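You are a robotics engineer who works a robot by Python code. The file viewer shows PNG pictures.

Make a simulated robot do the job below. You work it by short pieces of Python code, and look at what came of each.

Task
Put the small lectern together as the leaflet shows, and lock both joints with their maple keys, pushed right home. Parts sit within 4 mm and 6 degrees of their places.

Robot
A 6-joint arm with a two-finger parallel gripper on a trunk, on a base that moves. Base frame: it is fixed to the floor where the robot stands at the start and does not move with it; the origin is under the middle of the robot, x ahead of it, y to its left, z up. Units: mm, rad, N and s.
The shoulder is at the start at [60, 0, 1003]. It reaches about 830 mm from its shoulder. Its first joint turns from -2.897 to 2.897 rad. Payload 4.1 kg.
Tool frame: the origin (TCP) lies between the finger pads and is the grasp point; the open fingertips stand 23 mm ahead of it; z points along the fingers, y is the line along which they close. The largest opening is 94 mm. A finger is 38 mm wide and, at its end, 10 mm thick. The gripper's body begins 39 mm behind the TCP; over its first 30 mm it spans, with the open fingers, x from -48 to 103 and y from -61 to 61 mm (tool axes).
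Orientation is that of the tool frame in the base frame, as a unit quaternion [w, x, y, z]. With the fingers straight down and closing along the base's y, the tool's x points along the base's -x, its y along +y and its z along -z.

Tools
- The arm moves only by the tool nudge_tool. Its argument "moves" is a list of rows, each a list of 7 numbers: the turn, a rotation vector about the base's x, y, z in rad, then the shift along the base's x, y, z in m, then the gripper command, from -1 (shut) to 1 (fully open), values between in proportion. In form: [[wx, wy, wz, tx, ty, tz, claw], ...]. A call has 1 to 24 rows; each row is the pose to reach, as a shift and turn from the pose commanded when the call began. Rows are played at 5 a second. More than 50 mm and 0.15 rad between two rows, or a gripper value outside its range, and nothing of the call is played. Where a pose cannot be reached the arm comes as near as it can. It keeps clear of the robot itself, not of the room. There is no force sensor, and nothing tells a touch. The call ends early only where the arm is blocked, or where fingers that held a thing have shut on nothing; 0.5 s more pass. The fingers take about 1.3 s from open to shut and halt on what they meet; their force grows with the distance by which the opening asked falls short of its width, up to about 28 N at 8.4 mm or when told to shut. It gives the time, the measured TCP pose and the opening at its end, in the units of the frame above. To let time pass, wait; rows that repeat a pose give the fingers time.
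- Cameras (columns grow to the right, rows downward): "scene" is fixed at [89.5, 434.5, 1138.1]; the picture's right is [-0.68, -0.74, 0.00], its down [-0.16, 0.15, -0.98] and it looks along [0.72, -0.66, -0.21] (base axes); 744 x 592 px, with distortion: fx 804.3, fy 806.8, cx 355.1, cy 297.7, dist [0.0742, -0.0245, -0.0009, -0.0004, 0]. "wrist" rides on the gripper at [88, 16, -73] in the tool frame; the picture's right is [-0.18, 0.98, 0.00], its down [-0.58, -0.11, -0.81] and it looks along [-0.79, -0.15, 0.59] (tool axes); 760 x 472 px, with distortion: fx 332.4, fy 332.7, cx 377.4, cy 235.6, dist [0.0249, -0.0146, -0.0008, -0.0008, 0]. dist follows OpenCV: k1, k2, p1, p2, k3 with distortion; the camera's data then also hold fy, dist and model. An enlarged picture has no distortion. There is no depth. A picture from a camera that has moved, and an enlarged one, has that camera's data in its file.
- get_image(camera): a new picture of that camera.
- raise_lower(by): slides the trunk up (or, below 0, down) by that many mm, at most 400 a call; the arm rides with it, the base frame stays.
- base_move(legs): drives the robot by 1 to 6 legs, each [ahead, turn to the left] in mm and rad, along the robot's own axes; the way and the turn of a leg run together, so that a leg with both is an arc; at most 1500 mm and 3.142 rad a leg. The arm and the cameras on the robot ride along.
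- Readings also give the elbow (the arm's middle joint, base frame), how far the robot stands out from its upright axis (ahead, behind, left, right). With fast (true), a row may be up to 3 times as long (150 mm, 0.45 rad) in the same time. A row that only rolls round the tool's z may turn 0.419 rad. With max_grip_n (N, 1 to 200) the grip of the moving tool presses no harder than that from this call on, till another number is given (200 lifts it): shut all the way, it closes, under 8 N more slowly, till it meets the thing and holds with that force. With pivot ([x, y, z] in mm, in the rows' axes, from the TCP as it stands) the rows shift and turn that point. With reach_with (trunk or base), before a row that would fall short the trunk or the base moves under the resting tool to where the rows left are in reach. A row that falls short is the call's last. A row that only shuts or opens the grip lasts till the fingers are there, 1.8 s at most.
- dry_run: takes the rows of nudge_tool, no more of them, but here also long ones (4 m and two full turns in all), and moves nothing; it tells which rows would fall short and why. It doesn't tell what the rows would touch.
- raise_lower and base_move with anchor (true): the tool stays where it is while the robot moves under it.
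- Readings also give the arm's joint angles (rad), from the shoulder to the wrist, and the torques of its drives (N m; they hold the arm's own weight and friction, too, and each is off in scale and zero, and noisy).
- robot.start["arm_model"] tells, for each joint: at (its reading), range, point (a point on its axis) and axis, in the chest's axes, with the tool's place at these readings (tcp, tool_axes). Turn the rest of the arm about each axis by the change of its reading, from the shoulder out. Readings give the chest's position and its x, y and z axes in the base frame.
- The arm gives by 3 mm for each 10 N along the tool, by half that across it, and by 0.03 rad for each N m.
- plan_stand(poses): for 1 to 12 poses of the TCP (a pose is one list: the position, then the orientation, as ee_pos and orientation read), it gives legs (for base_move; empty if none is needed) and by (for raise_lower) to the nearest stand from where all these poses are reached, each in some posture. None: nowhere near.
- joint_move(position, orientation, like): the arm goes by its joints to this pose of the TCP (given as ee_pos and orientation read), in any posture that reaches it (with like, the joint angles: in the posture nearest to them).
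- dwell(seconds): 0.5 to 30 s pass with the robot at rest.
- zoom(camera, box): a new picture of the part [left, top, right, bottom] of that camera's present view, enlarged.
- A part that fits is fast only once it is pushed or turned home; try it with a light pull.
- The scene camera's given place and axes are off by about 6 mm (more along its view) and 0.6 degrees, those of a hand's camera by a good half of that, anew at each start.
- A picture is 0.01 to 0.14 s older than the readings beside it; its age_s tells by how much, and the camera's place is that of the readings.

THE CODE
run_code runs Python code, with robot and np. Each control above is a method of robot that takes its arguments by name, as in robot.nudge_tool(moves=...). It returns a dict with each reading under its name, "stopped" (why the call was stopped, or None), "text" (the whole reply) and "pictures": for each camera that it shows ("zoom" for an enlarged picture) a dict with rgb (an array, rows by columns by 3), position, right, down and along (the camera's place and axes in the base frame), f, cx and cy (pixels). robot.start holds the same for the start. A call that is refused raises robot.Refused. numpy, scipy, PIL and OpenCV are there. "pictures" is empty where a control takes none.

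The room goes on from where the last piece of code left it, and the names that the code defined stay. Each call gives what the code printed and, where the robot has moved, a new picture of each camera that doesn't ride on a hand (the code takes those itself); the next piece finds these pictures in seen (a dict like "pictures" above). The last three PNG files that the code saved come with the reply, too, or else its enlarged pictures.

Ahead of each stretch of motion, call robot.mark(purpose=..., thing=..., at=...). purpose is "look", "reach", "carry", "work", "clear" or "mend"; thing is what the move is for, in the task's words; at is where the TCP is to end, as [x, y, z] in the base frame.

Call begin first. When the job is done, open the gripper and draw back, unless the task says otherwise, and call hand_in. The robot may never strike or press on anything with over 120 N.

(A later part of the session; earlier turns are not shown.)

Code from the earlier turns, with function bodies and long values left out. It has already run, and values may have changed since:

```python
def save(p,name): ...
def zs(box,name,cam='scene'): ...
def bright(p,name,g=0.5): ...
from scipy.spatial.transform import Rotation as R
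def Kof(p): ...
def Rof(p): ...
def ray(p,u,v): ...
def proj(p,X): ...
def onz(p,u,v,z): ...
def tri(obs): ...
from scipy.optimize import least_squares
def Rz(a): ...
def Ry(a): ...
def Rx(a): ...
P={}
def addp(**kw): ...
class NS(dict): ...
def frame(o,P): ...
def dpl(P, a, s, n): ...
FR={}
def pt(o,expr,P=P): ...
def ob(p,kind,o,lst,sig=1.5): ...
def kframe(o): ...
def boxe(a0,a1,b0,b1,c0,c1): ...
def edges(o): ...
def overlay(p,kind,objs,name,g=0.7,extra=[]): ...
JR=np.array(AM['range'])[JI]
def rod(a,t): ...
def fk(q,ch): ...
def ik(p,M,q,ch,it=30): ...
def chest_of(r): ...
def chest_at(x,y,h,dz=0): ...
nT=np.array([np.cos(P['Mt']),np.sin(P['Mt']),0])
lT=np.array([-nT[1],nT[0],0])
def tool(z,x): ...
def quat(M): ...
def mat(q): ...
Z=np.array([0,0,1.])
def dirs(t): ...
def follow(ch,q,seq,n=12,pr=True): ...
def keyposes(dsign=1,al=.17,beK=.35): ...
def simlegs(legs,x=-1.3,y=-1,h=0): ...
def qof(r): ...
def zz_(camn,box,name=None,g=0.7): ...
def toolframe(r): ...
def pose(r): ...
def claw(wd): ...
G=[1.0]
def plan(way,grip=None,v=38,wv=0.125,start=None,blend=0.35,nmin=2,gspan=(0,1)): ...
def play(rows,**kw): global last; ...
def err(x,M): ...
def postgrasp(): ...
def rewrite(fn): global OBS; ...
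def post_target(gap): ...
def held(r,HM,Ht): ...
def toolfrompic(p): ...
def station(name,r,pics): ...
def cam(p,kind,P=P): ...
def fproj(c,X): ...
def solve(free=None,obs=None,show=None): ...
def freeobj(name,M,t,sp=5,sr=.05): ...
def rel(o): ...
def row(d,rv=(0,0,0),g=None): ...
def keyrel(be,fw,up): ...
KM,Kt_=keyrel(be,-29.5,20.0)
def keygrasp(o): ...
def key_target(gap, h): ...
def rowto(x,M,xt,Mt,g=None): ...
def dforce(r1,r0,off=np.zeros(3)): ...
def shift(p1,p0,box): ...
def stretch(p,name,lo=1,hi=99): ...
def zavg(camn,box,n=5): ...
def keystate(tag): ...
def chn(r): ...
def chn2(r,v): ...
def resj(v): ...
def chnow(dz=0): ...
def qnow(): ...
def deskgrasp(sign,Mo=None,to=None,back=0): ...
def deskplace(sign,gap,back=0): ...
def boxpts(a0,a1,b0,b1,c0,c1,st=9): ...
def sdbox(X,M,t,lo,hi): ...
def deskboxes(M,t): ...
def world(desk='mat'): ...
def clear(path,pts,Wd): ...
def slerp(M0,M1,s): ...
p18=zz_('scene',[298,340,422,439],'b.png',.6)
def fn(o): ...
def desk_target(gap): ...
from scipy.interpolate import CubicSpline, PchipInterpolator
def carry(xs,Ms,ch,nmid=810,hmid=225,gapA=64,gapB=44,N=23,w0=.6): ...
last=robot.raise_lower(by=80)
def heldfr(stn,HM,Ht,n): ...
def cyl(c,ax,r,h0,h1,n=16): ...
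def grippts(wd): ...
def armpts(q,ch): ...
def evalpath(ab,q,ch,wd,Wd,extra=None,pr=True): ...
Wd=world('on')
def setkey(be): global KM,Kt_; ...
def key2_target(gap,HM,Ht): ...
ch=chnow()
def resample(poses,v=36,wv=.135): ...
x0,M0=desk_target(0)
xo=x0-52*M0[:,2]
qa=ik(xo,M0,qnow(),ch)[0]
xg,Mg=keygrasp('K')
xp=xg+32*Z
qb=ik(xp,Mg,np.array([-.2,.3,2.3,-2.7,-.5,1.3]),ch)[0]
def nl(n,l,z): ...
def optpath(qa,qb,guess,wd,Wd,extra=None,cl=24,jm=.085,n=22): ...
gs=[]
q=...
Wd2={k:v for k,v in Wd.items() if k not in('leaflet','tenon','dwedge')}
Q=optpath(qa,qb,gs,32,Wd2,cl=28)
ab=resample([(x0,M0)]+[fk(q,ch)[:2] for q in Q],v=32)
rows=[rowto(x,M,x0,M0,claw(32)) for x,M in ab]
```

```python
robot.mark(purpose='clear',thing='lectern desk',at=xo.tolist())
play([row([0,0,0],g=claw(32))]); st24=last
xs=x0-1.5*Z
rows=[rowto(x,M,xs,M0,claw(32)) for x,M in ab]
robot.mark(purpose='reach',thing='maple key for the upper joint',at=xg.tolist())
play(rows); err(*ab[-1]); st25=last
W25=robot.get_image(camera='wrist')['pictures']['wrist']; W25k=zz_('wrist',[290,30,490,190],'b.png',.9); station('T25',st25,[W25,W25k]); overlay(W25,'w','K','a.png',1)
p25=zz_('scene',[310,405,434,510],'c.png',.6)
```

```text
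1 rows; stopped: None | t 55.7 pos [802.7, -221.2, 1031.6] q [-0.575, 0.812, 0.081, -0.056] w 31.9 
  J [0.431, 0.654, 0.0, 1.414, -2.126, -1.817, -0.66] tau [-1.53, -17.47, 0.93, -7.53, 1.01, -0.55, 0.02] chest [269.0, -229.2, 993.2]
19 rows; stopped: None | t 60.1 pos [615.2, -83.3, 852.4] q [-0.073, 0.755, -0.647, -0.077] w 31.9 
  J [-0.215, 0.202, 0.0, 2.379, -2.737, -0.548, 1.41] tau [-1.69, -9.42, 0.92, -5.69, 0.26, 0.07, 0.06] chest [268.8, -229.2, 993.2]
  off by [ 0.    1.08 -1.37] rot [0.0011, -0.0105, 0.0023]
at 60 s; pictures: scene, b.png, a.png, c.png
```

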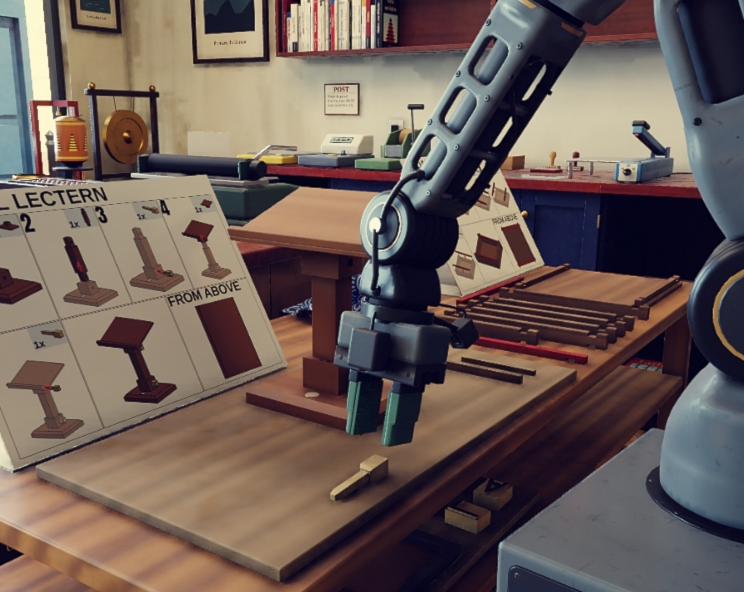

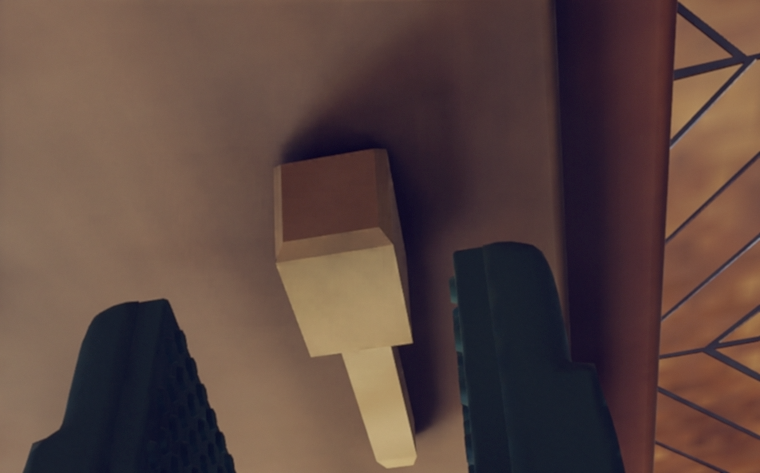

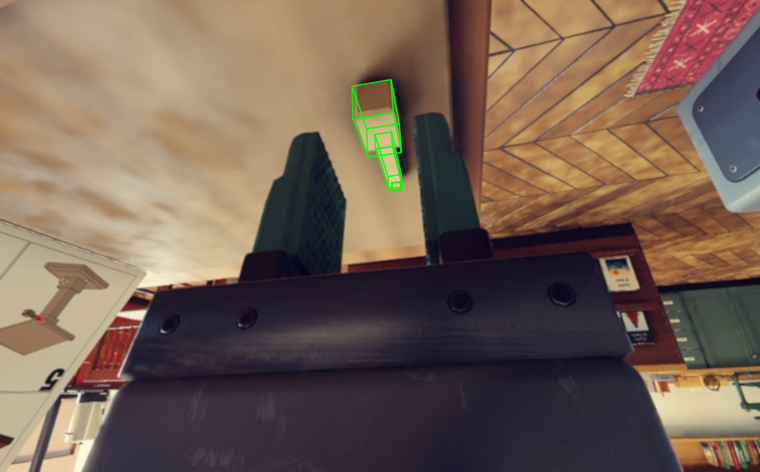

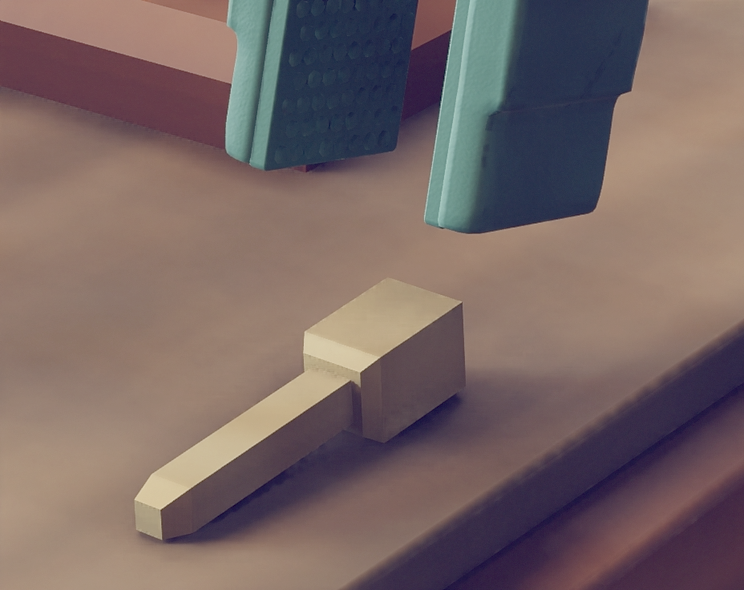

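```python
dg=(93.9-31.9)/2
ob(W25k,'w','K',[('-kl+kr,-kw,kh',276,264),('-kl+kr,kw,kh',392,244),('-kc,kw,kh',412,343),('-kc,-kw,kh',311,357),('-kl,-kw+kri,kh-kri',283,242),('-kl,kw-kri,kh-kri',379,226),('-kl+kr,-kw,-kh',273,166),('-kl+kr,kw,-kh',386,149),('kL-ktl,-ks,ks+ks2',376,462),('kL-ktl,ks,ks+ks2',416,458)])
ob(W25k,'w','T25',[(f'gx,-gy+{dg},gz',168,298),(f'gx,gy-{dg},gz',453,251)],2)
ob(p25,'s','T25',[(f'-gx,-gy+{dg},gz',265,171),(f'gx,-gy+{dg},gz',397,151),(f'-gx,gy-{dg},gz',423,223)],2)
solve(show=['K','zm','T25','ks','w'])
xg,Mg=keygrasp('K'); Mn,xn=FR['T25'](P); print(xg,xn)
rows,ab=plan([(xg,Mg)],v=16,start=(xn,Mn))
rows.append(rows[-1][:6]+[-1.0])
play(rows); err(xg,Mg); st26=last
W26=zz_('wrist',[310,130,470,240]); station('T26',st26,[W26]); overlay(W26,'w','K','a.png',.6)
p26=zz_('scene',[310,405,434,510]); overlay(p26,'s','K','b.png',.6)
```

```text
w0=1.302±0.2; w1=2.667±0.3; w2=-0.01751±0.3; w3=-0.001762±0.001; w4=-0.004237±0.001; w5=-0.000851±0.001; zm=792.9±0.3; Kx=611.4±0.4; Ky=-58.52±0.3; Kt=1.721±0.002; Kp=0.08651±0.002; ks=4.065±0.05; ks2=-0.08134±0.07; T25_0=0.4106±0.4; T25_1=-0.7241±0.3; T25_2=1.679±0.2; T25_3=-0.0004575±0.002; T25_4=-0.000523±0.002; T25_5=0.0002185±0.002
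rms 0.5875781988797804
  big w T1 -gx,gy,gz (253, 243) [-1.27  5.  ]
[615.29 -84.26 821.81] [615.73 -84.02 853.9 ]
5 rows; stopped: None | t 62.2 pos [613.6, -83.9, 820.9] q [-0.068, 0.754, -0.649, -0.082] w 14.6 
  J [-0.215, 0.305, 0.0, 2.379, -2.66, -0.469, 1.326] tau [-1.88, -10.04, 0.81, -5.05, 0.31, 0.09, 0.01] chest [269.0, -229.2, 993.2]
  off by [-1.69  0.36 -0.91] rot [-0.0008, 0.0038, -0.0007]
at 62 s; pictures: scene, a.png, b.png
```

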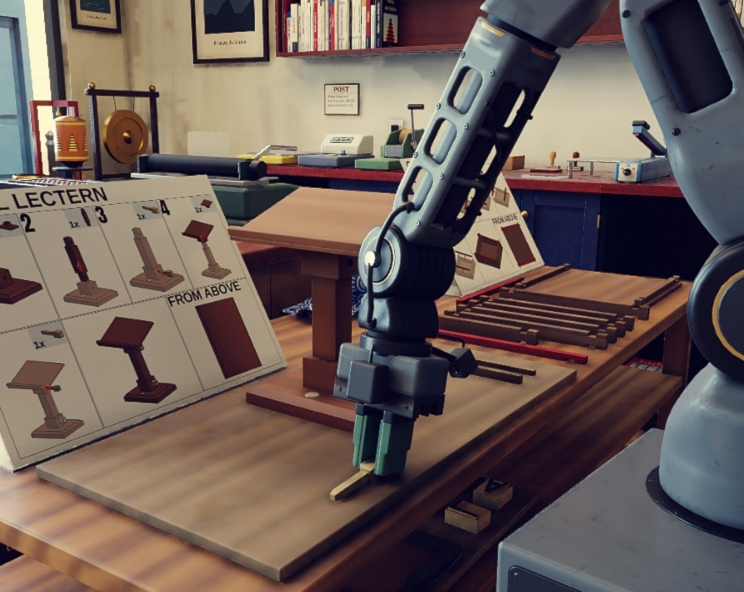

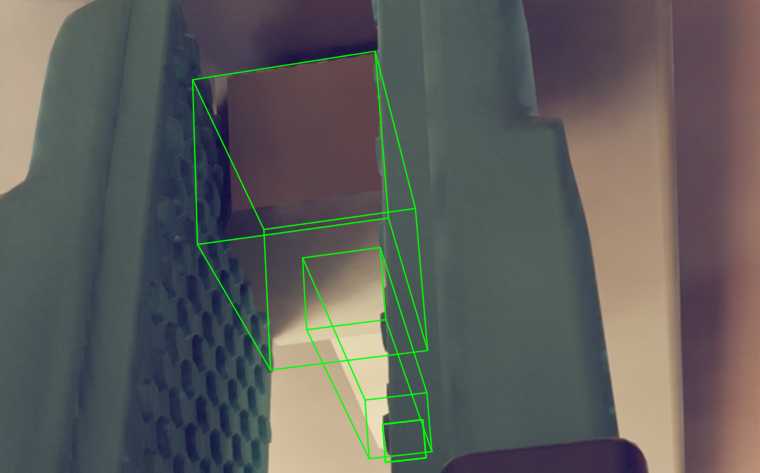

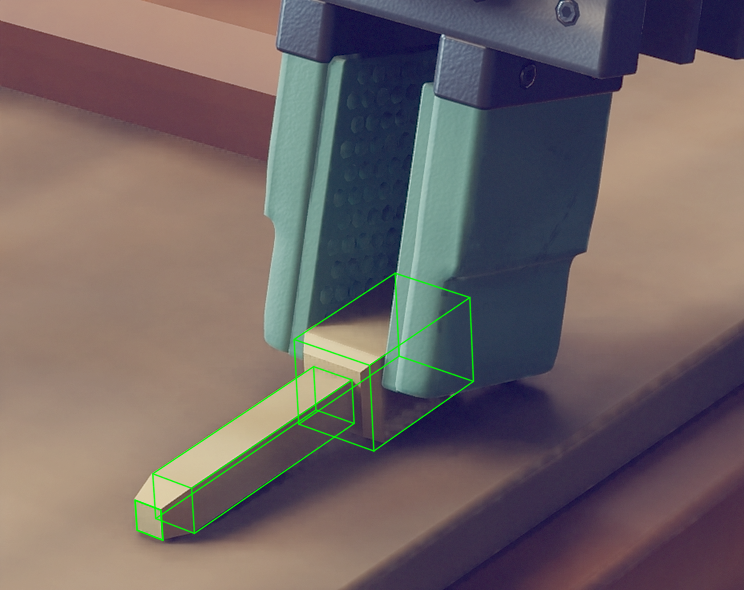

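```python
HM=KM.T; Ht=-KM.T@Kt_
kp=np.vstack([boxpts(-28,0,-8,8,-8,8),boxpts(0,48,-4,4,-4,4,6)])@HM.T+Ht
xa=xg+22*Z-3*nT; qa=ik(xa,Mg,qnow(),ch)[0]
xb,Mb=key2_target(75,HM,Ht); qb=ik(xb,Mb,np.array([.6,.5,1.9,-2,-1.8,2.2]),ch)[0]
gs=[];q=qa
for xx,s in [(nl(578,-260,890),.33),(nl(585,-320,945),.7)]:
    q=ik(xx,slerp(Mg,Mb,s),q,ch)[0]; gs.append(q); print(q)
Q=optpath(qa,qb,gs,15,Wd2,extra=kp,cl=25)
ab=resample([(xg,Mg)]+[fk(q,ch)[:2] for q in Q]+[key2_target(55,HM,Ht)],v=24)
evalpath(ab,qnow(),ch,15,Wd,extra=kp)
rows=[rowto(x,M,xg,Mg) for x,M in ab]; print(robot.dry_run(moves=rows)['text'])
```

```text
[ 0.19  0.27  2.27 -2.45 -1.09  1.34]
[ 0.51  0.4   2.16 -2.24 -1.58  1.65]
0 [ 584.79 -204.54  833.52] [-0.21  0.26  2.38 -2.69 -0.5   1.36] m 0.17 dledge 30 mat 12
1 [ 579.65 -212.05  848.61] [-0.17  0.21  2.39 -2.68 -0.57  1.38] m 0.17 dledge 26 mat 27
2 [ 573.3  -223.73  857.83] [-0.09  0.18  2.4  -2.62 -0.65  1.38] m 0.16 dledge 25 mat 36
3 [ 567.8  -233.43  867.57] [-0.02  0.16  2.41 -2.55 -0.73  1.37] m 0.15 dledge 28 mat 44
4 [ 563.61 -241.57  877.48] [ 0.05  0.14  2.42 -2.49 -0.81  1.38] m 0.15 dplate 28 mat 53
5 [ 561.04 -248.66  887.16] [ 0.12  0.13  2.42 -2.44 -0.89  1.39] m 0.15 dplate 27 mat 61
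6 [ 560.21 -255.27  896.14] [ 0.19  0.14  2.41 -2.39 -0.97  1.4 ] m 0.16 dplate 26 mat 70
7 [ 561.07 -261.86  904.04] [ 0.25  0.15  2.4  -2.34 -1.05  1.43] m 0.17 dplate 27 mat 77
8 [ 563.33 -268.7   911.07] [ 0.3   0.18  2.38 -2.3  -1.13  1.46] m 0.19 dplate 30 mat 84
9 [ 566.72 -275.89  917.48] [ 0.35  0.21  2.36 -2.27 -1.21  1.5 ] m 0.21 dplate 40 mat 91
10 [ 571.   -283.45  923.55] [ 0.4   0.25  2.33 -2.23 -1.28  1.55] m 0.23 dplate 42 mat 97
11 [ 576.05 -291.31  929.55] [ 0.44  0.29  2.31 -2.19 -1.36  1.61] m 0.26 dplate 40 mat 105
12 [ 581.79 -299.38  935.86] [ 0.48  0.32  2.28 -2.15 -1.43  1.67] m 0.28 dplate 38 mat 107
13 [ 588.12 -307.78  942.56] [ 0.51  0.36  2.26 -2.11 -1.5   1.73] m 0.31 dplate 37 mat 109
14 [ 594.83 -316.82  949.55] [ 0.54  0.4   2.24 -2.06 -1.57  1.81] m 0.33 dplate 38 mat 113
15 [ 601.69 -326.84  956.71] [ 0.57  0.43  2.21 -2.01 -1.63  1.88] m 0.35 dplate 30 mat 117
16 [ 608.4  -338.21  963.94] [ 0.6   0.47  2.19 -1.95 -1.7   1.96] m 0.31 dplate 25 mat 122
17 [ 620.7  -346.6   968.63] [ 0.6   0.5   2.15 -1.9  -1.74  2.03] m 0.27 dplate 19 mat 126
18 [ 632.52 -346.65  968.63] [ 0.58  0.52  2.12 -1.88 -1.74  2.05] m 0.27 dcollar 7 mat 126
every row is in reach
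at 62 s; pictures: scene
```

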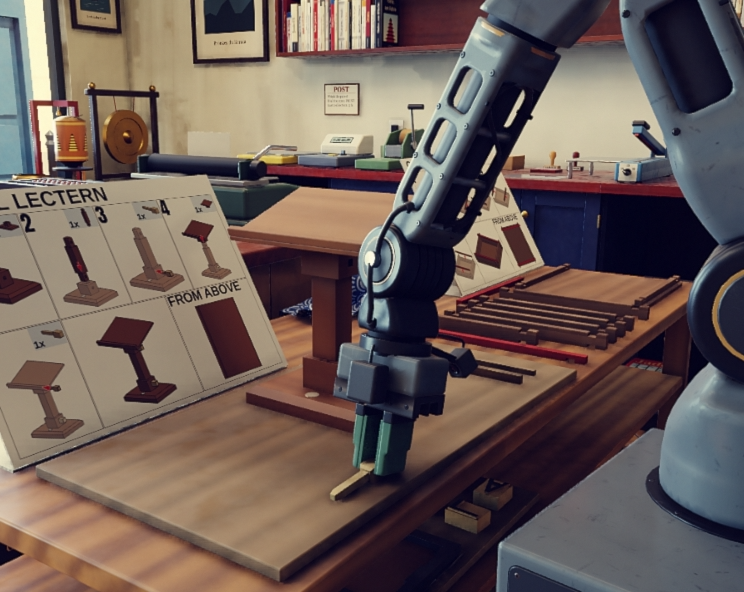

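```python
robot.mark(purpose='carry',thing='maple key for the upper joint',at=key2_target(0,HM,Ht)[0].tolist())
play(rows); err(*ab[-1]); st27=last
W27=robot.get_image(camera='wrist')['pictures']['wrist']; W27k=zz_('wrist',[320,130,500,275],'b.png',.55); station('T27',st27,[W27,W27k]); overlay(W27,'w',[('D',(FR['U'](P)[0]@Rz(np.pi),FR['U'](P)[1]))],'a.png',.7)
p27=zz_('scene',[335,240,405,296],'c.png',.55)
```

```text
19 rows; stopped: None | t 66.4 pos [687.0, -213.2, 967.0] q [0.036, 0.036, 0.705, 0.707] w 14.6 
  J [0.576, 0.522, 0.0, 2.122, -1.881, -1.74, 2.042] tau [-1.52, -13.03, 1.0, -4.43, 0.78, -0.87, 0.01] chest [269.0, -229.3, 993.2]
  off by [-1.67  1.21 -1.63] rot [0.0028, -0.0001, 0.0031]
at 66 s; pictures: scene, b.png, a.png, c.png
```

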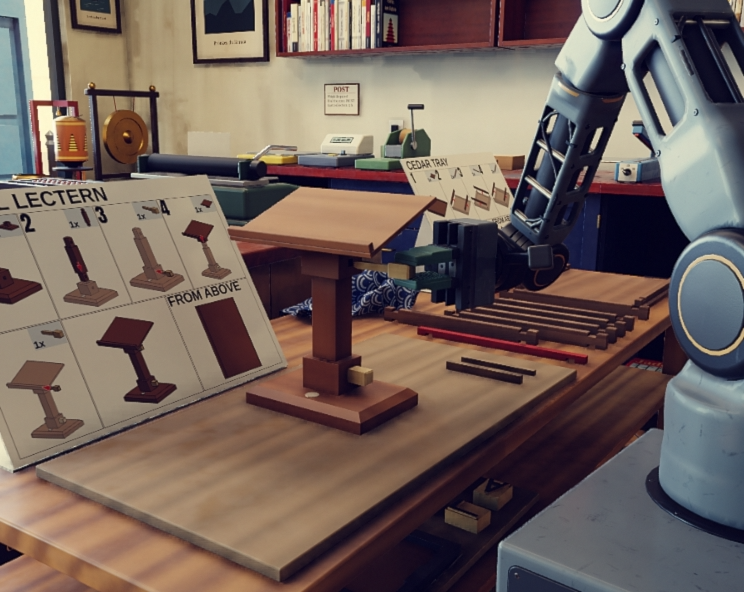

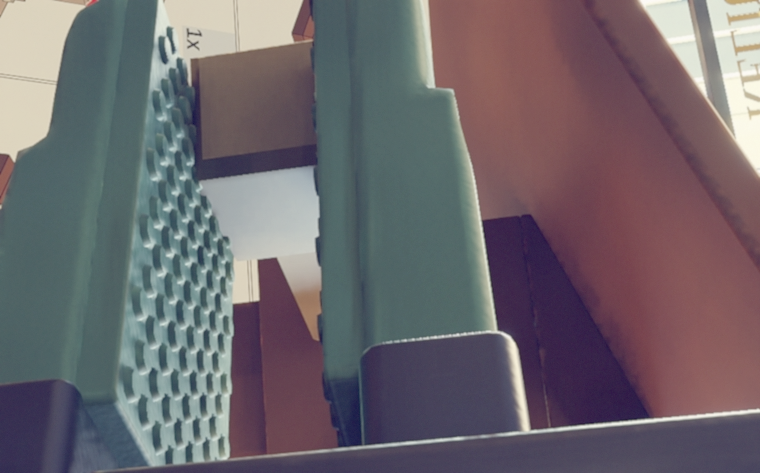

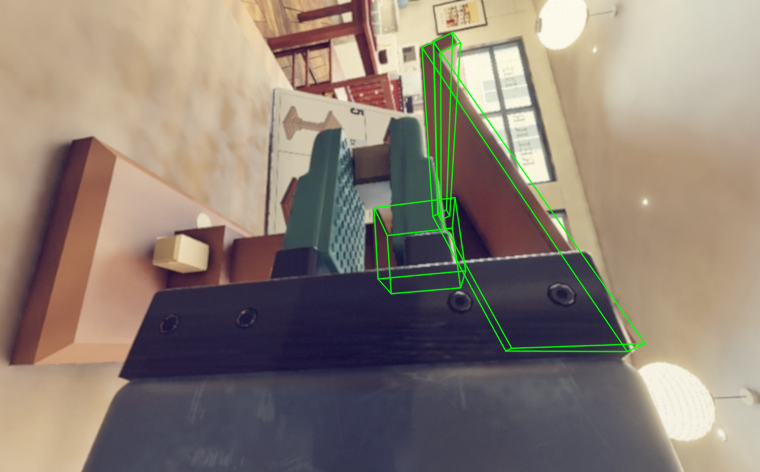

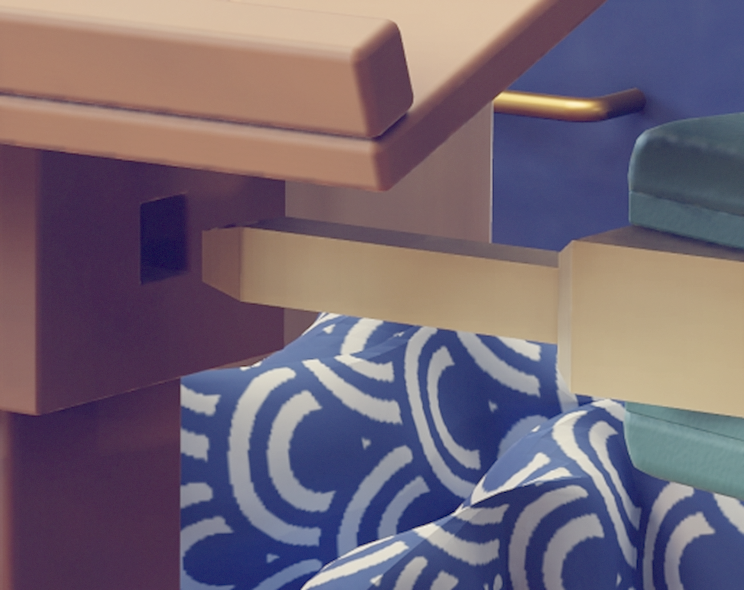

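```python
W27b=zz_('wrist',[0,125,300,375],'a.png',.7); W27b['st']='T27'
p27w=zz_('scene',[220,170,445,345],'b.png',.6)
p27B=zz_('scene',[298,340,422,439]); print(shift(p27B,p18,(330,400,420,540)),shift(p27B,p18,(380,165,460,285)))
```

```text
[-0.14  0.14  0.94] [ 0.01 -0.04  0.99]
at 66 s; pictures: a.png, b.png
```

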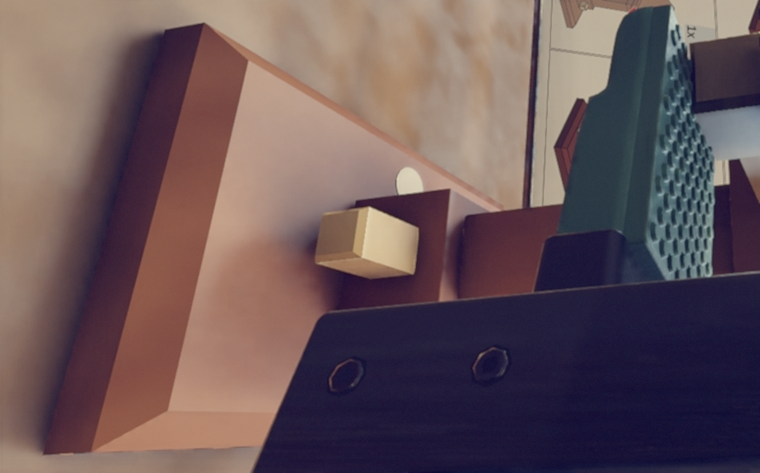

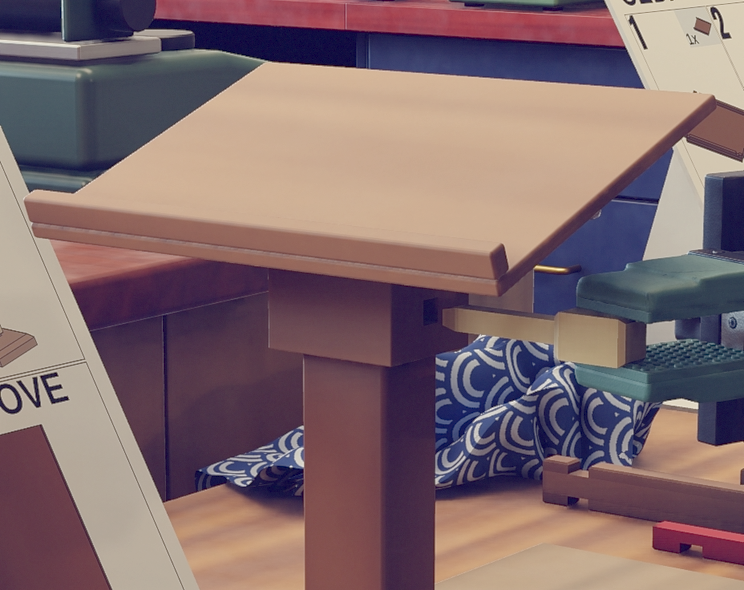

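```python
Mu,tu=FR['U'](P); freeobj('E',Mu@Rz(np.pi),tu,.7,.012)
for i in range(6): addp(**{f'J_{i}':(0,[.7,.25,.7,.003,.008,.003][i])})
FR['K27']=heldfr('T27',HM@Rx(-np.pi/2),Ht.copy(),'J')
ob(W27b,'w','C',[('-pa,pb,0',164,30),('-pa,pb,h1',205,23),('-pa+ci,pb-ci,h2',248,61),('-pa,-pb,0',44,454),('-pa,-pb,h1',91,452),('-pa+ci,-pb+ci,h2',168,411),('-ca,cb,hc',450,189),('-ca,cb,h2',356,200)])
ob(p27,'s','E',[('da,-db,0',37,416),('da,db,0',285,355),('da,-hs,dhh+hs',140,204),('da,hs,dhh+hs',187,194),('da,hs,dhh-hs',187,274),('da,-hs,dhh-hs',140,284),('dpl(dW,-dLo,-dt)',384,192)],2)
ob(p27w,'s','E',[('-da,-db,0',269,349),('da,-db,0',391,367),('dpl(-dW,-dLo,-dt)',34,238),('dpl(dW,dHi,0)',713,94),('dpl(dW,dHi,-dt)',717,109),('dpl(-dW,dHi,0)',265,61)])
ob(W27k,'w','E',[('(da,-db,0),(da,db,0)',258,261),('(da,-db,0),(da,db,0)',266,455),('da,-db,dh',521,215),('(da,-db,dh),(da,db,dh)',549,427)])
ob(W27,'w','E',[('dpl(dW,-dLo,-dt)',420,47)],1)
ob(p27,'s','K27',[('kL,kts,kts',203,231),('kL,kts,-kts',203,282),('kL-ktl,ks+ks2,ks',242,227),('kL-ktl,ks+ks2,-ks',241,301),('-kc,kw,kh',573,240),('-kc,kw,-kh',570,394),('0,kw-kci,kh-kci',559,253),('0,kw-kci,-kh+kci',557,369)],2)
ob(W27k,'w','K27',[('-kl+kr,-kw,-kh',199,181),('-kl+kr,kw,-kh',190,59),('(-kc,-kw,-kh),(-kc,-kw,kh)',276,256),('(0,-ks,-ks),(9,-ks,-ks)',276,257),('kL-ktl,-ks-ks2,-ks',312,337)])
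solve(show=['E','J','T27','dh','u'])
Me,te=FR['E'](P); Me=Me@Rz(np.pi); Mk,tk=FR['K27'](P); M_=Me.T@Mk; t_=Me.T@(tk-te)-[-P['da'],0,P['dhh']]
print('head',t_,'tip',t_+M_@[P['kL'],0,0],'rot',np.round(R.from_matrix(M_).as_rotvec(),4).tolist())
```

```text
dh=49.74±0.2; ua=-0.2817±0.3; ub=0.00501±0.4; dhh=15.91±0.1; dhb=-0.01734±0.2; ut=-0.003046±0.007; uz=0.6116±0.3; T27_0=0.3736±0.3; T27_1=-0.3128±0.3; T27_2=0.7241±0.3; T27_3=4.391e-05±0.001; T27_4=-0.001278±0.002; T27_5=-0.0008339±0.002; E_0=0.2122±0.3; E_1=0.4961±0.3; E_2=-0.1252±0.3; E_3=0.00266±0.003; E_4=0.0009156±0.002; E_5=0.006503±0.003; J_0=0.9287±0.3; J_1=0.1139±0.1; J_2=0.3119±0.3; J_3=0.001055±0.003; J_4=0.003321±0.003; J_5=0.00247±0.002
rms 0.5858218047436173
  big w T1 -gx,gy,gz (253, 243) [-1.38  5.12]
  big w K27 -kl+kr,-kw,-kh (199, 181) [-4.    0.52]
head [-56.41   2.    -0.24] tip [-8.53  1.96 -0.25] rot [-0.0003, 0.0003, -0.0008]
at 66 s; pictures: none, as the robot has not moved
```

```python
Mt,xt=FR['T27'](P); hm=Mt.T@Mk; ht=Mt.T@(tk-xt)
def k2(gap):
    M=Me@hm.T; return te+Me@[-P['da']-gap,0,P['dhh']]-M@ht,M
play([rowto(*k2(g),xt,Mt) for g in (54,51.5,49,46.5,44)]); err(*k2(44)); st28=last
def chk(name='c.png'):
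    p=zz_('scene',[335,240,405,296],name,.55); print('desk shift px',shift(p,p27,(330,40,430,200)),'F',dforce(last,st27,ht)); return p
p28=chk()
c=cam(p28,'s'); print('expected head corners',[fproj(c,te+Me@[-P['da']-44-P['kc'],8,P['dhh']+s*8]) for s in(1,-1)])
```

```text
5 rows; stopped: None | t 67.7 pos [700.8, -213.6, 968.4] q [0.036, 0.035, 0.706, 0.707] w 14.6 
  J [0.562, 0.543, 0.0, 2.077, -1.868, -1.74, 2.065] tau [-1.72, -12.78, 1.04, -5.13, 0.79, -0.97, 0.05] chest [269.0, -229.2, 993.2]
  off by [ 0.02 -0.85  0.04] rot [-0.0021, 0.0002, 0.0014]
desk shift px [ 1.66 -1.18  1.  ] F [0.25 0.27 0.36]
expected head corners [array([483.69, 223.13]), array([481.86, 374.31])]
at 68 s; pictures: scene, c.png
```

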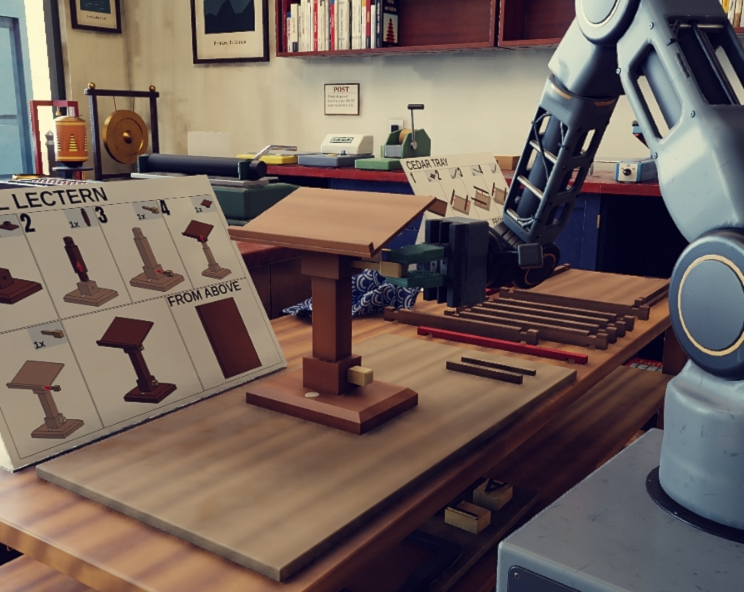

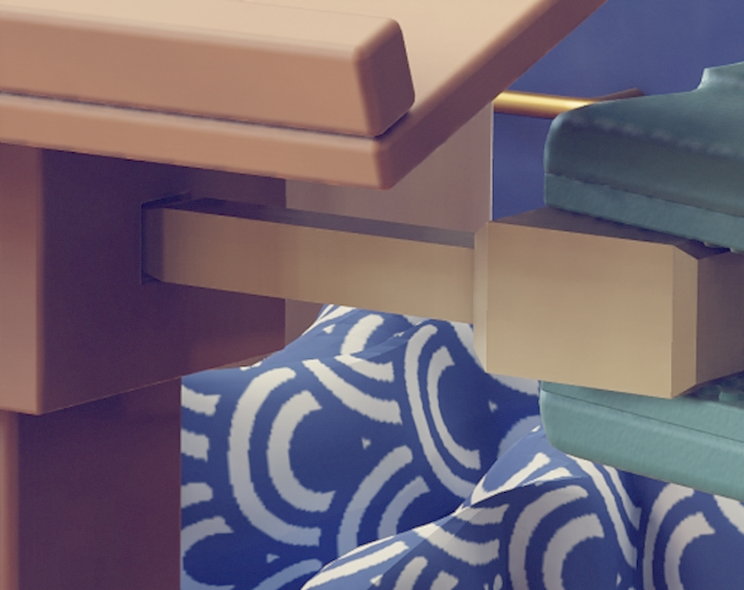

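```python
a,b=Me[:,0],Me[:,1]
play([row(a*d+b*.6) for d in (2,5,9,13,17,20)]); err(*k2(24)); st29=last
p29=chk()
print('expected head corners',[fproj(c,te+Me@[-P['da']-24-P['kc'],8,P['dhh']+s*8]) for s in(1,-1)])
```

```text
6 rows; stopped: None | t 69.2 pos [719.8, -209.0, 967.8] q [0.036, 0.035, 0.706, 0.707] w 14.6 
  J [0.532, 0.574, 0.0, 2.018, -1.834, -1.731, 2.098] tau [-1.75, -13.25, 1.05, -5.48, 0.84, -0.86, 0.11] chest [269.0, -229.2, 993.2]
  off by [-0.58 -0.26 -0.55] rot [-0.0021, 0.0002, 0.0014]
desk shift px [-2.9  -0.01  0.97] F [0.91 0.37 0.33]
expected head corners [array([326.26, 202.81]), array([325.07, 352.14])]
at 69 s; pictures: scene, c.png
```

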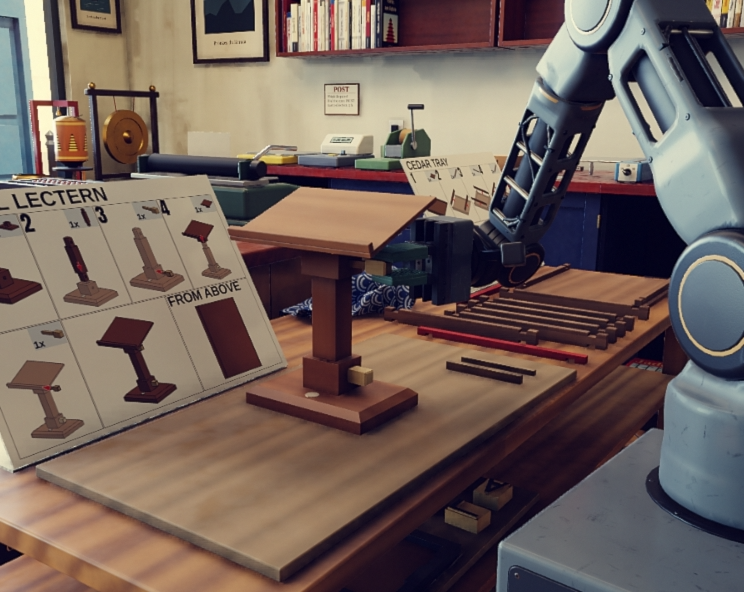

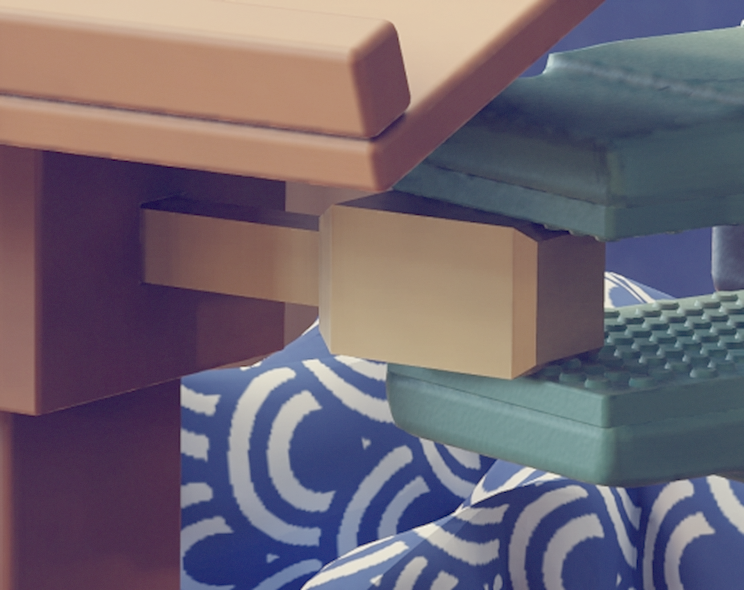

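```python
robot.mark(purpose='work',thing='maple key for the upper joint',at=k2(0)[0].tolist())
play([row(a*d+Z*.3) for d in (3,7,11,15,19,22,24,25.5)]); err(*k2(0)); st30=last
p30=chk()
print('expected head corners',[fproj(c,te+Me@[-P['da']-d,8,P['dhh']-8]) for d in(P['kc'],P['kl']-P['kr'])],'collar',fproj(c,te+Me@[-P['da'],P['db'],0]))
p30B=zz_('scene',[298,340,422,439],'b.png',.6); print('base',shift(p30B,p27B,(330,400,420,540)),'lower key',shift(p30B,p27B,(380,165,460,285)))
```

```text
8 rows; stopped: None | t 71.1 pos [746.0, -202.3, 968.2] q [0.036, 0.035, 0.706, 0.707] w 14.6 
  J [0.496, 0.616, 0.0, 1.93, -1.798, -1.724, 2.147] tau [-1.7, -14.27, 1.14, -5.33, 0.93, -0.79, 0.0] chest [269.0, -229.2, 993.3]
  off by [ 2.11  1.64 -0.14] rot [-0.0021, 0.0002, 0.0014]
desk shift px [-23.26 -20.43   0.97] F [1.27 0.41 0.95]
expected head corners [array([142.12, 326.28]), array([317.39, 351.06])] collar [ 37.47 416.73]
base [-0.03  0.01  0.99] lower key [ 0.07 -0.51  0.99]
at 71 s; pictures: scene, c.png, b.png
```

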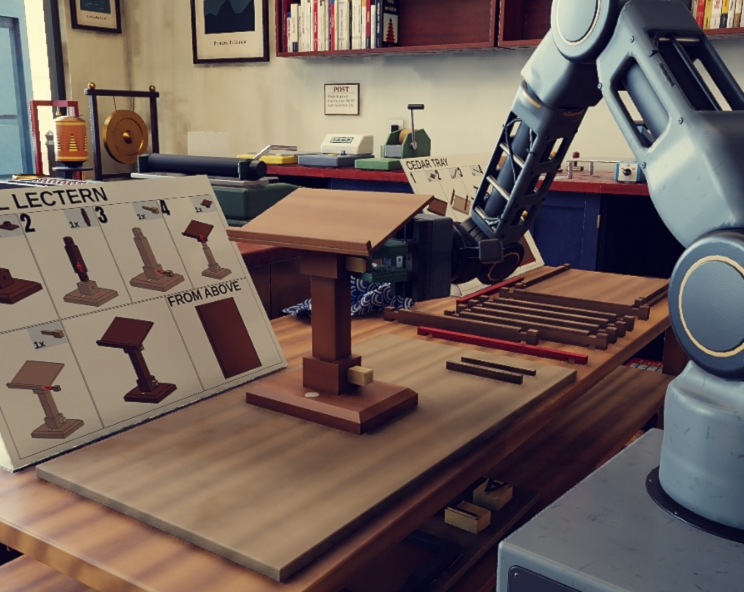

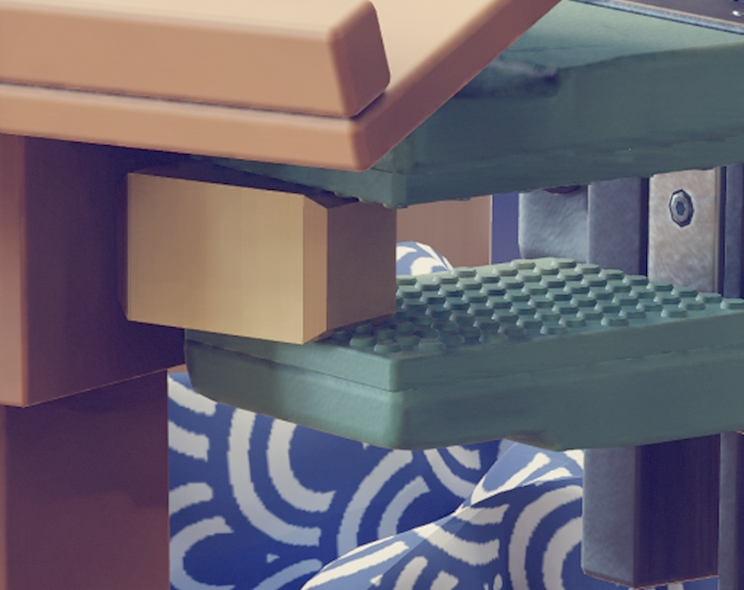

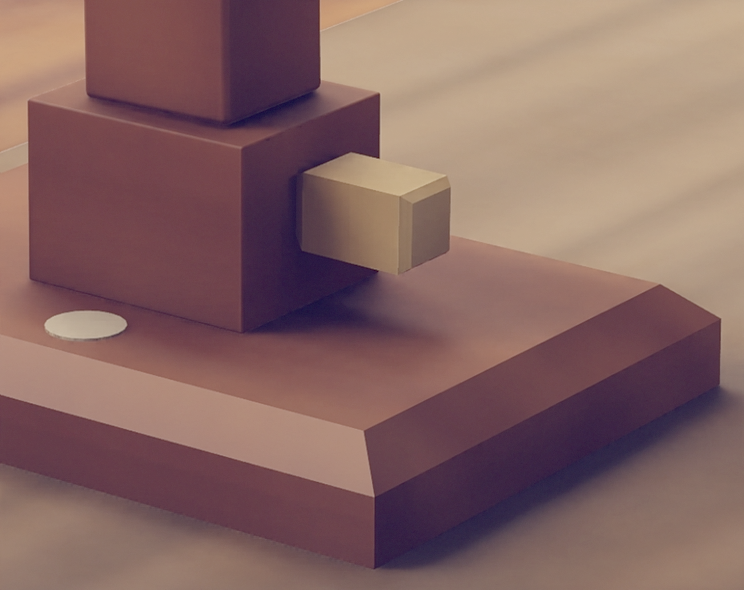

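```python
play([row(a*1.0)]); p31=chk('a.png')
kb=(280,305,345,355); cb_=(5,380,60,425)
def relshift(p1,p0):
    k=shift(p1,p0,kb); return k
print('key',relshift(p31,p30))
p31B=zz_('scene',[298,340,422,439]); print('base',shift(p31B,p27B,(330,400,420,540)))
p31w=zz_('scene',[320,240,390,296],'a.png',.55)
play([row(-a*1.3),row(-a*2.5)]); p32=chk('c.png'); print('key',relshift(p32,p30)); st32=last
p32w=zz_('scene',[320,240,390,296],'b.png',.55)
print('collar',shift(p32w,p31w,(130,370,220,425)),'key',shift(p32w,p31w,(250,285,320,335)))
```

```text
1 rows; stopped: None | t 71.5 pos [746.0, -204.4, 968.4] q [0.036, 0.035, 0.705, 0.708] w 14.6 
  J [0.497, 0.618, 0.0, 1.929, -1.798, -1.726, 2.149] tau [-1.35, -14.12, 1.06, -6.05, 0.95, -0.74, 0.06] chest [268.9, -229.2, 993.2]
desk shift px [-23.37 -25.69   0.97] F [ 1.68 -0.47  0.86]
key [-0.07 -1.82  1.  ]
base [-0.06 -0.    0.99]
2 rows; stopped: None | t 72.2 pos [744.5, -204.0, 969.4] q [0.036, 0.036, 0.705, 0.707] w 14.6 
  J [0.501, 0.614, 0.0, 1.936, -1.799, -1.724, 2.143] tau [-1.41, -14.83, 1.2, -5.37, 0.88, -0.84, 0.02] chest [268.9, -229.2, 993.2]
desk shift px [-6.46 -2.75  0.97] F [ 0.8  -0.31  1.3 ]
key [13.93  1.97  1.  ]
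collar [10.21  8.97  1.  ] key [12.74  3.74  0.99]
at 72 s; pictures: scene, a.png, c.png, b.png
```

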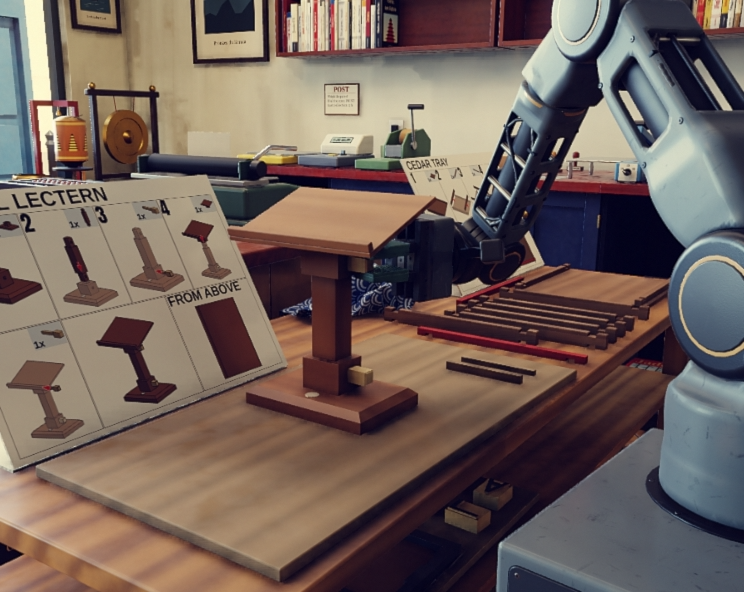

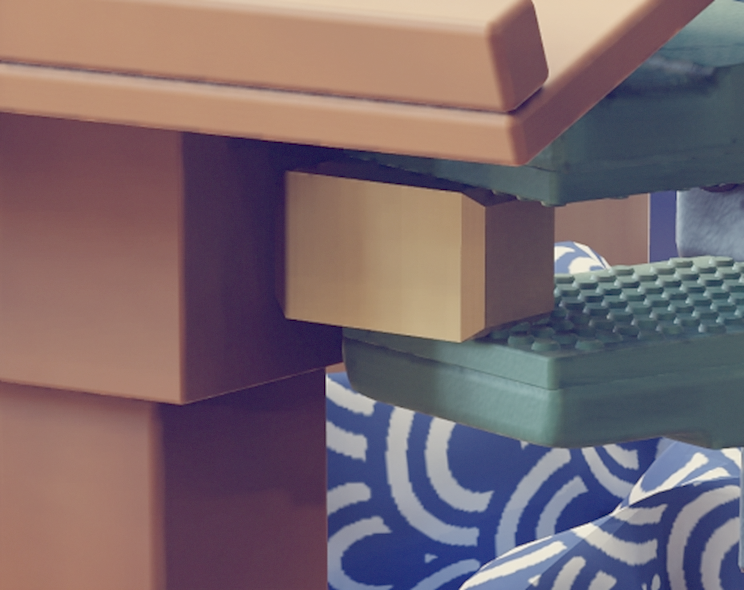

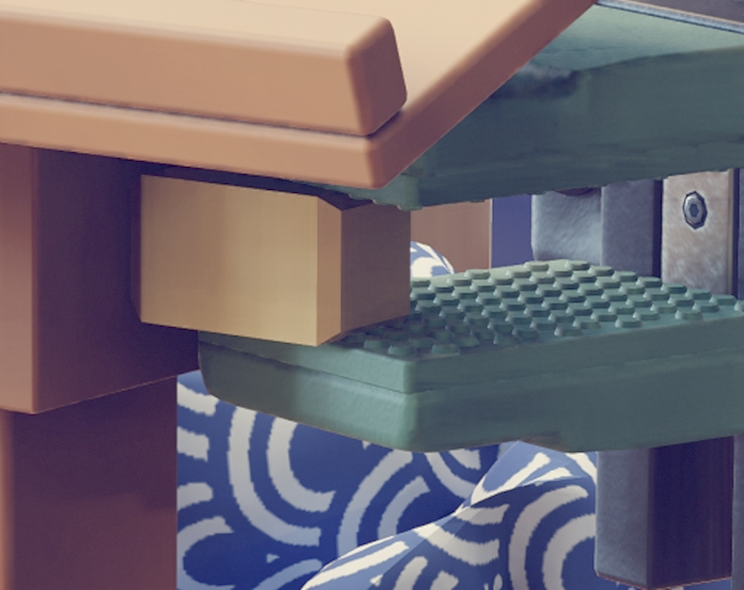

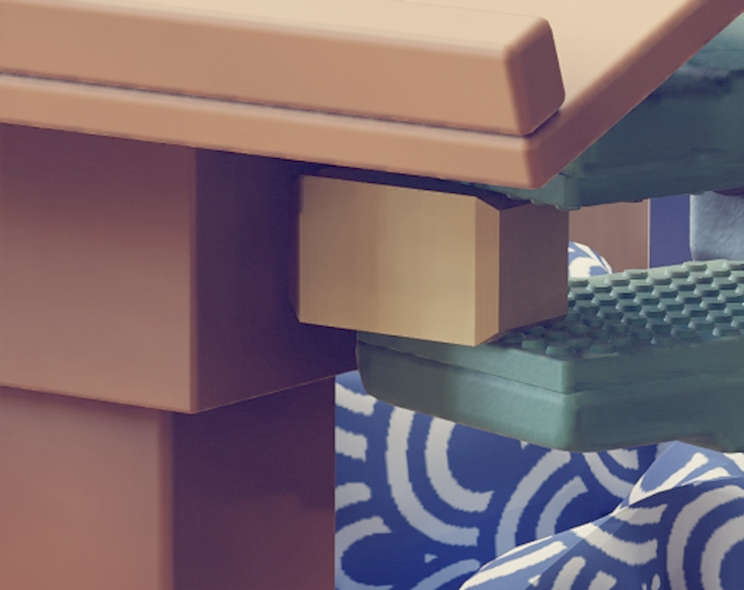

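```python
x,M=pose(last); xe=x-a*105-b*85
robot.mark(purpose='clear',thing='maple key for the upper joint',at=xe.tolist())
G[0]=claw(32); rows,ab=plan([(x-a*28-b*35,M),(xe,M)],grip=claw(70),v=28,gspan=(.62,1)); G[0]=-1
q=qnow()
for r_,pz in zip(rows,ab): q=evalpath([pz],q,ch,(r_[6]+1)*47,Wd)
play([row([0,0,0],g=claw(32))])
play(rows); st33=last
p33=zz_('scene',[320,240,390,296],'a.png',.55)
p33w=zz_('scene',[200,170,470,445],'b.png',.7)
W33=robot.get_image(camera='wrist')['pictures']['wrist']; bright(W33,'c.png',.8)
p33B=zz_('scene',[298,340,422,439]); print('base',shift(p33B,p18,(330,400,420,540)),'lower key',shift(p33B,p18,(380,165,460,285)))
print('collar',shift(p33,p31w,(130,370,220,425)),'key',shift(p33,p31w,(250,285,320,335)))
```

```text
0 [ 680.78 -358.2   969.37] [ 0.53  0.61  1.94 -1.83 -1.74  2.14] m 0.26 dcollar 10 mat 126
0 [ 663.27 -379.04  969.32] [ 0.6   0.61  1.94 -1.88 -1.78  2.13] m 0.23 dplate 25 mat 126
0 [ 641.69 -395.4   969.28] [ 0.66  0.6   1.97 -1.94 -1.81  2.11] m 0.20 dplate 32 mat 126
0 [ 618.8  -410.33  969.25] [ 0.72  0.58  1.99 -2.   -1.83  2.08] m 0.17 dplate 36 mat 126
0 [ 595.91 -425.26  969.22] [ 0.79  0.58  2.01 -2.06 -1.86  2.06] m 0.15 dplate 38 mat 126
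0 [ 584.46 -432.72  969.2 ] [ 0.82  0.57  2.01 -2.09 -1.87  2.05] m 0.13 dplate 46 mat 126
1 rows; stopped: None | t 73.0 pos [744.6, -204.1, 969.4] q [0.037, 0.036, 0.705, 0.707] w 31.9 
  J [0.501, 0.614, 0.0, 1.936, -1.799, -1.724, 2.143] tau [-1.6, -14.58, 0.93, -5.41, 0.82, -0.88, 0.07] chest [269.0, -229.2, 993.2]
6 rows; stopped: None | t 74.7 pos [659.2, -307.8, 967.8] q [0.037, 0.037, 0.705, 0.707] w 70.2 
  J [0.824, 0.571, 0.0, 2.023, -2.093, -1.871, 2.039] tau [-1.78, -13.13, 1.03, -5.35, 0.69, -0.95, 0.09] chest [269.0, -229.2, 993.2]
base [-0.2   0.13  0.94] lower key [-0.11 -0.08  0.99]
collar [11.63  9.74  0.99] key [14.19  9.53  0.98]
at 75 s; pictures: scene, a.png, b.png, c.png
```

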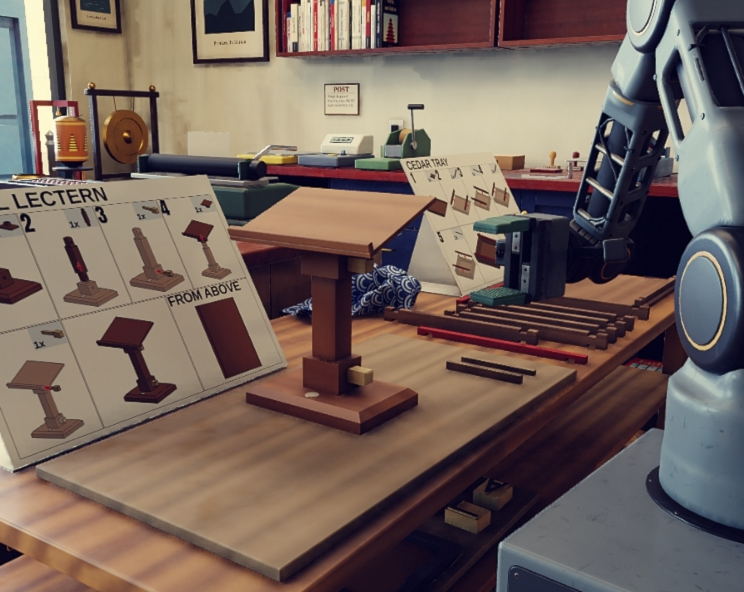

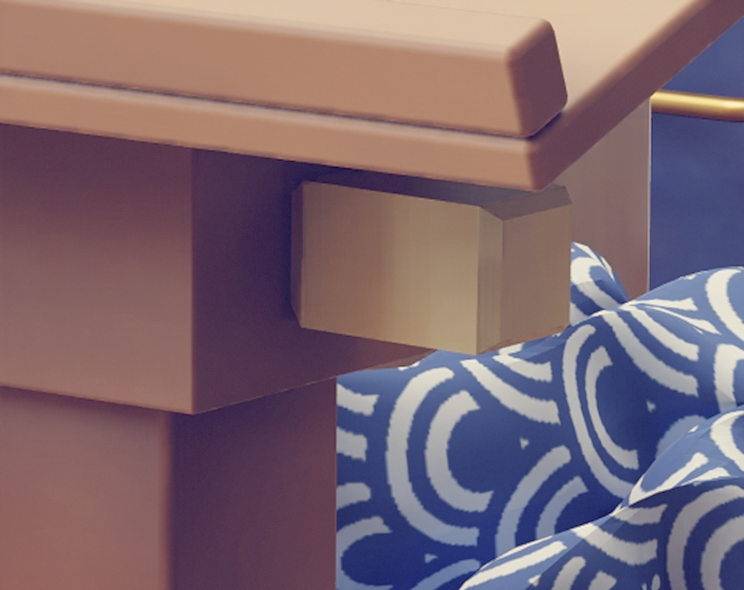

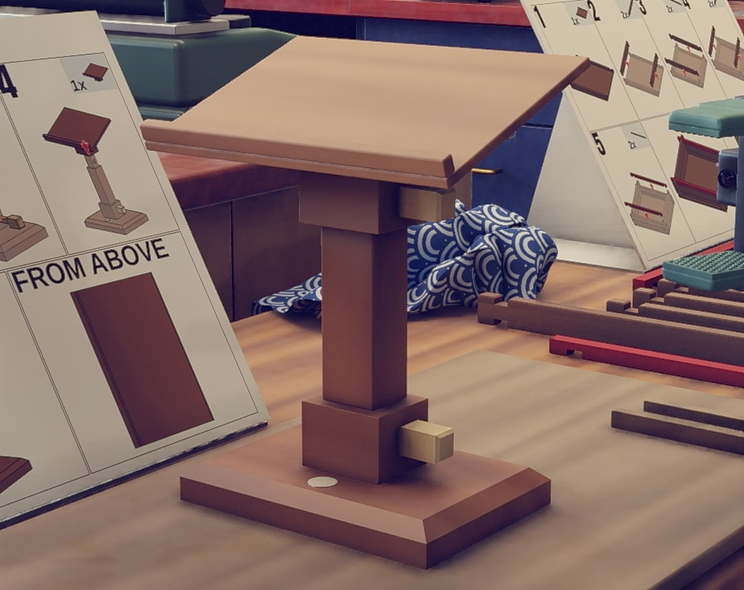

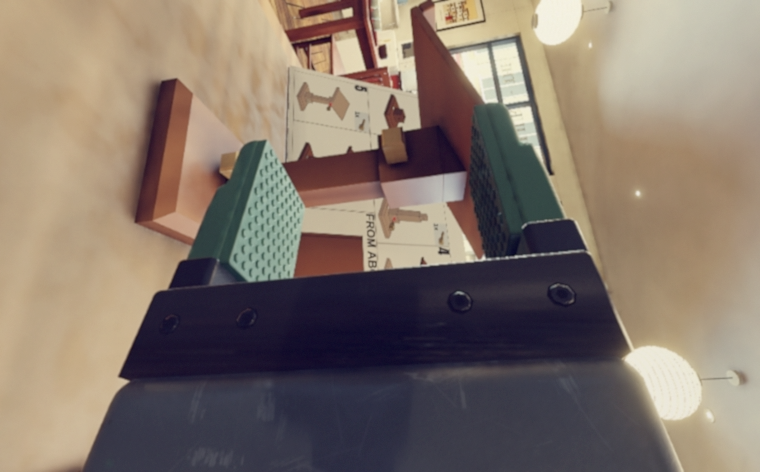

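```python
W33k=zz_('wrist',[330,105,490,215],'a.png',.55)
c=cam(p33,'s'); e1=fproj(c,te+Me@[-P['da']-P['kc'],8,P['dhh']-8]); e0=fproj(c,te+Me@[-P['da'],P['db'],0]); e2=fproj(c,te+Me@[-P['da']-P['kc']-1,8,P['dhh']-8])
print('upper key gap mm',((301-192.5)-(e1[0]-e0[0]))/(e2[0]-e1[0]),'collar corner expected',e0,'seen (192.5,415)')
MC,tC=frame('C',P); print('desk vs base',MC.T@(te-tC),np.degrees(R.from_matrix(MC.T@Me).as_rotvec()),'base moved',tC-frame('B',P)[1])
```

```text
upper key gap mm 0.5128678860279928 collar corner expected [195.77 416.73] seen (192.5,415)
desk vs base [  0.03   0.4  159.75] [0.16 0.02 0.16] base moved [3.12 0.12 0.  ]
at 75 s; pictures: a.png
```

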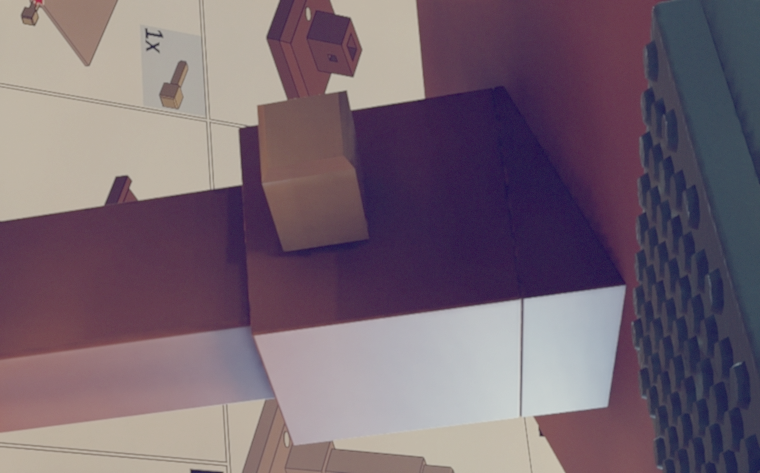

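Request:
hand_in()

```text
Handed in.
```

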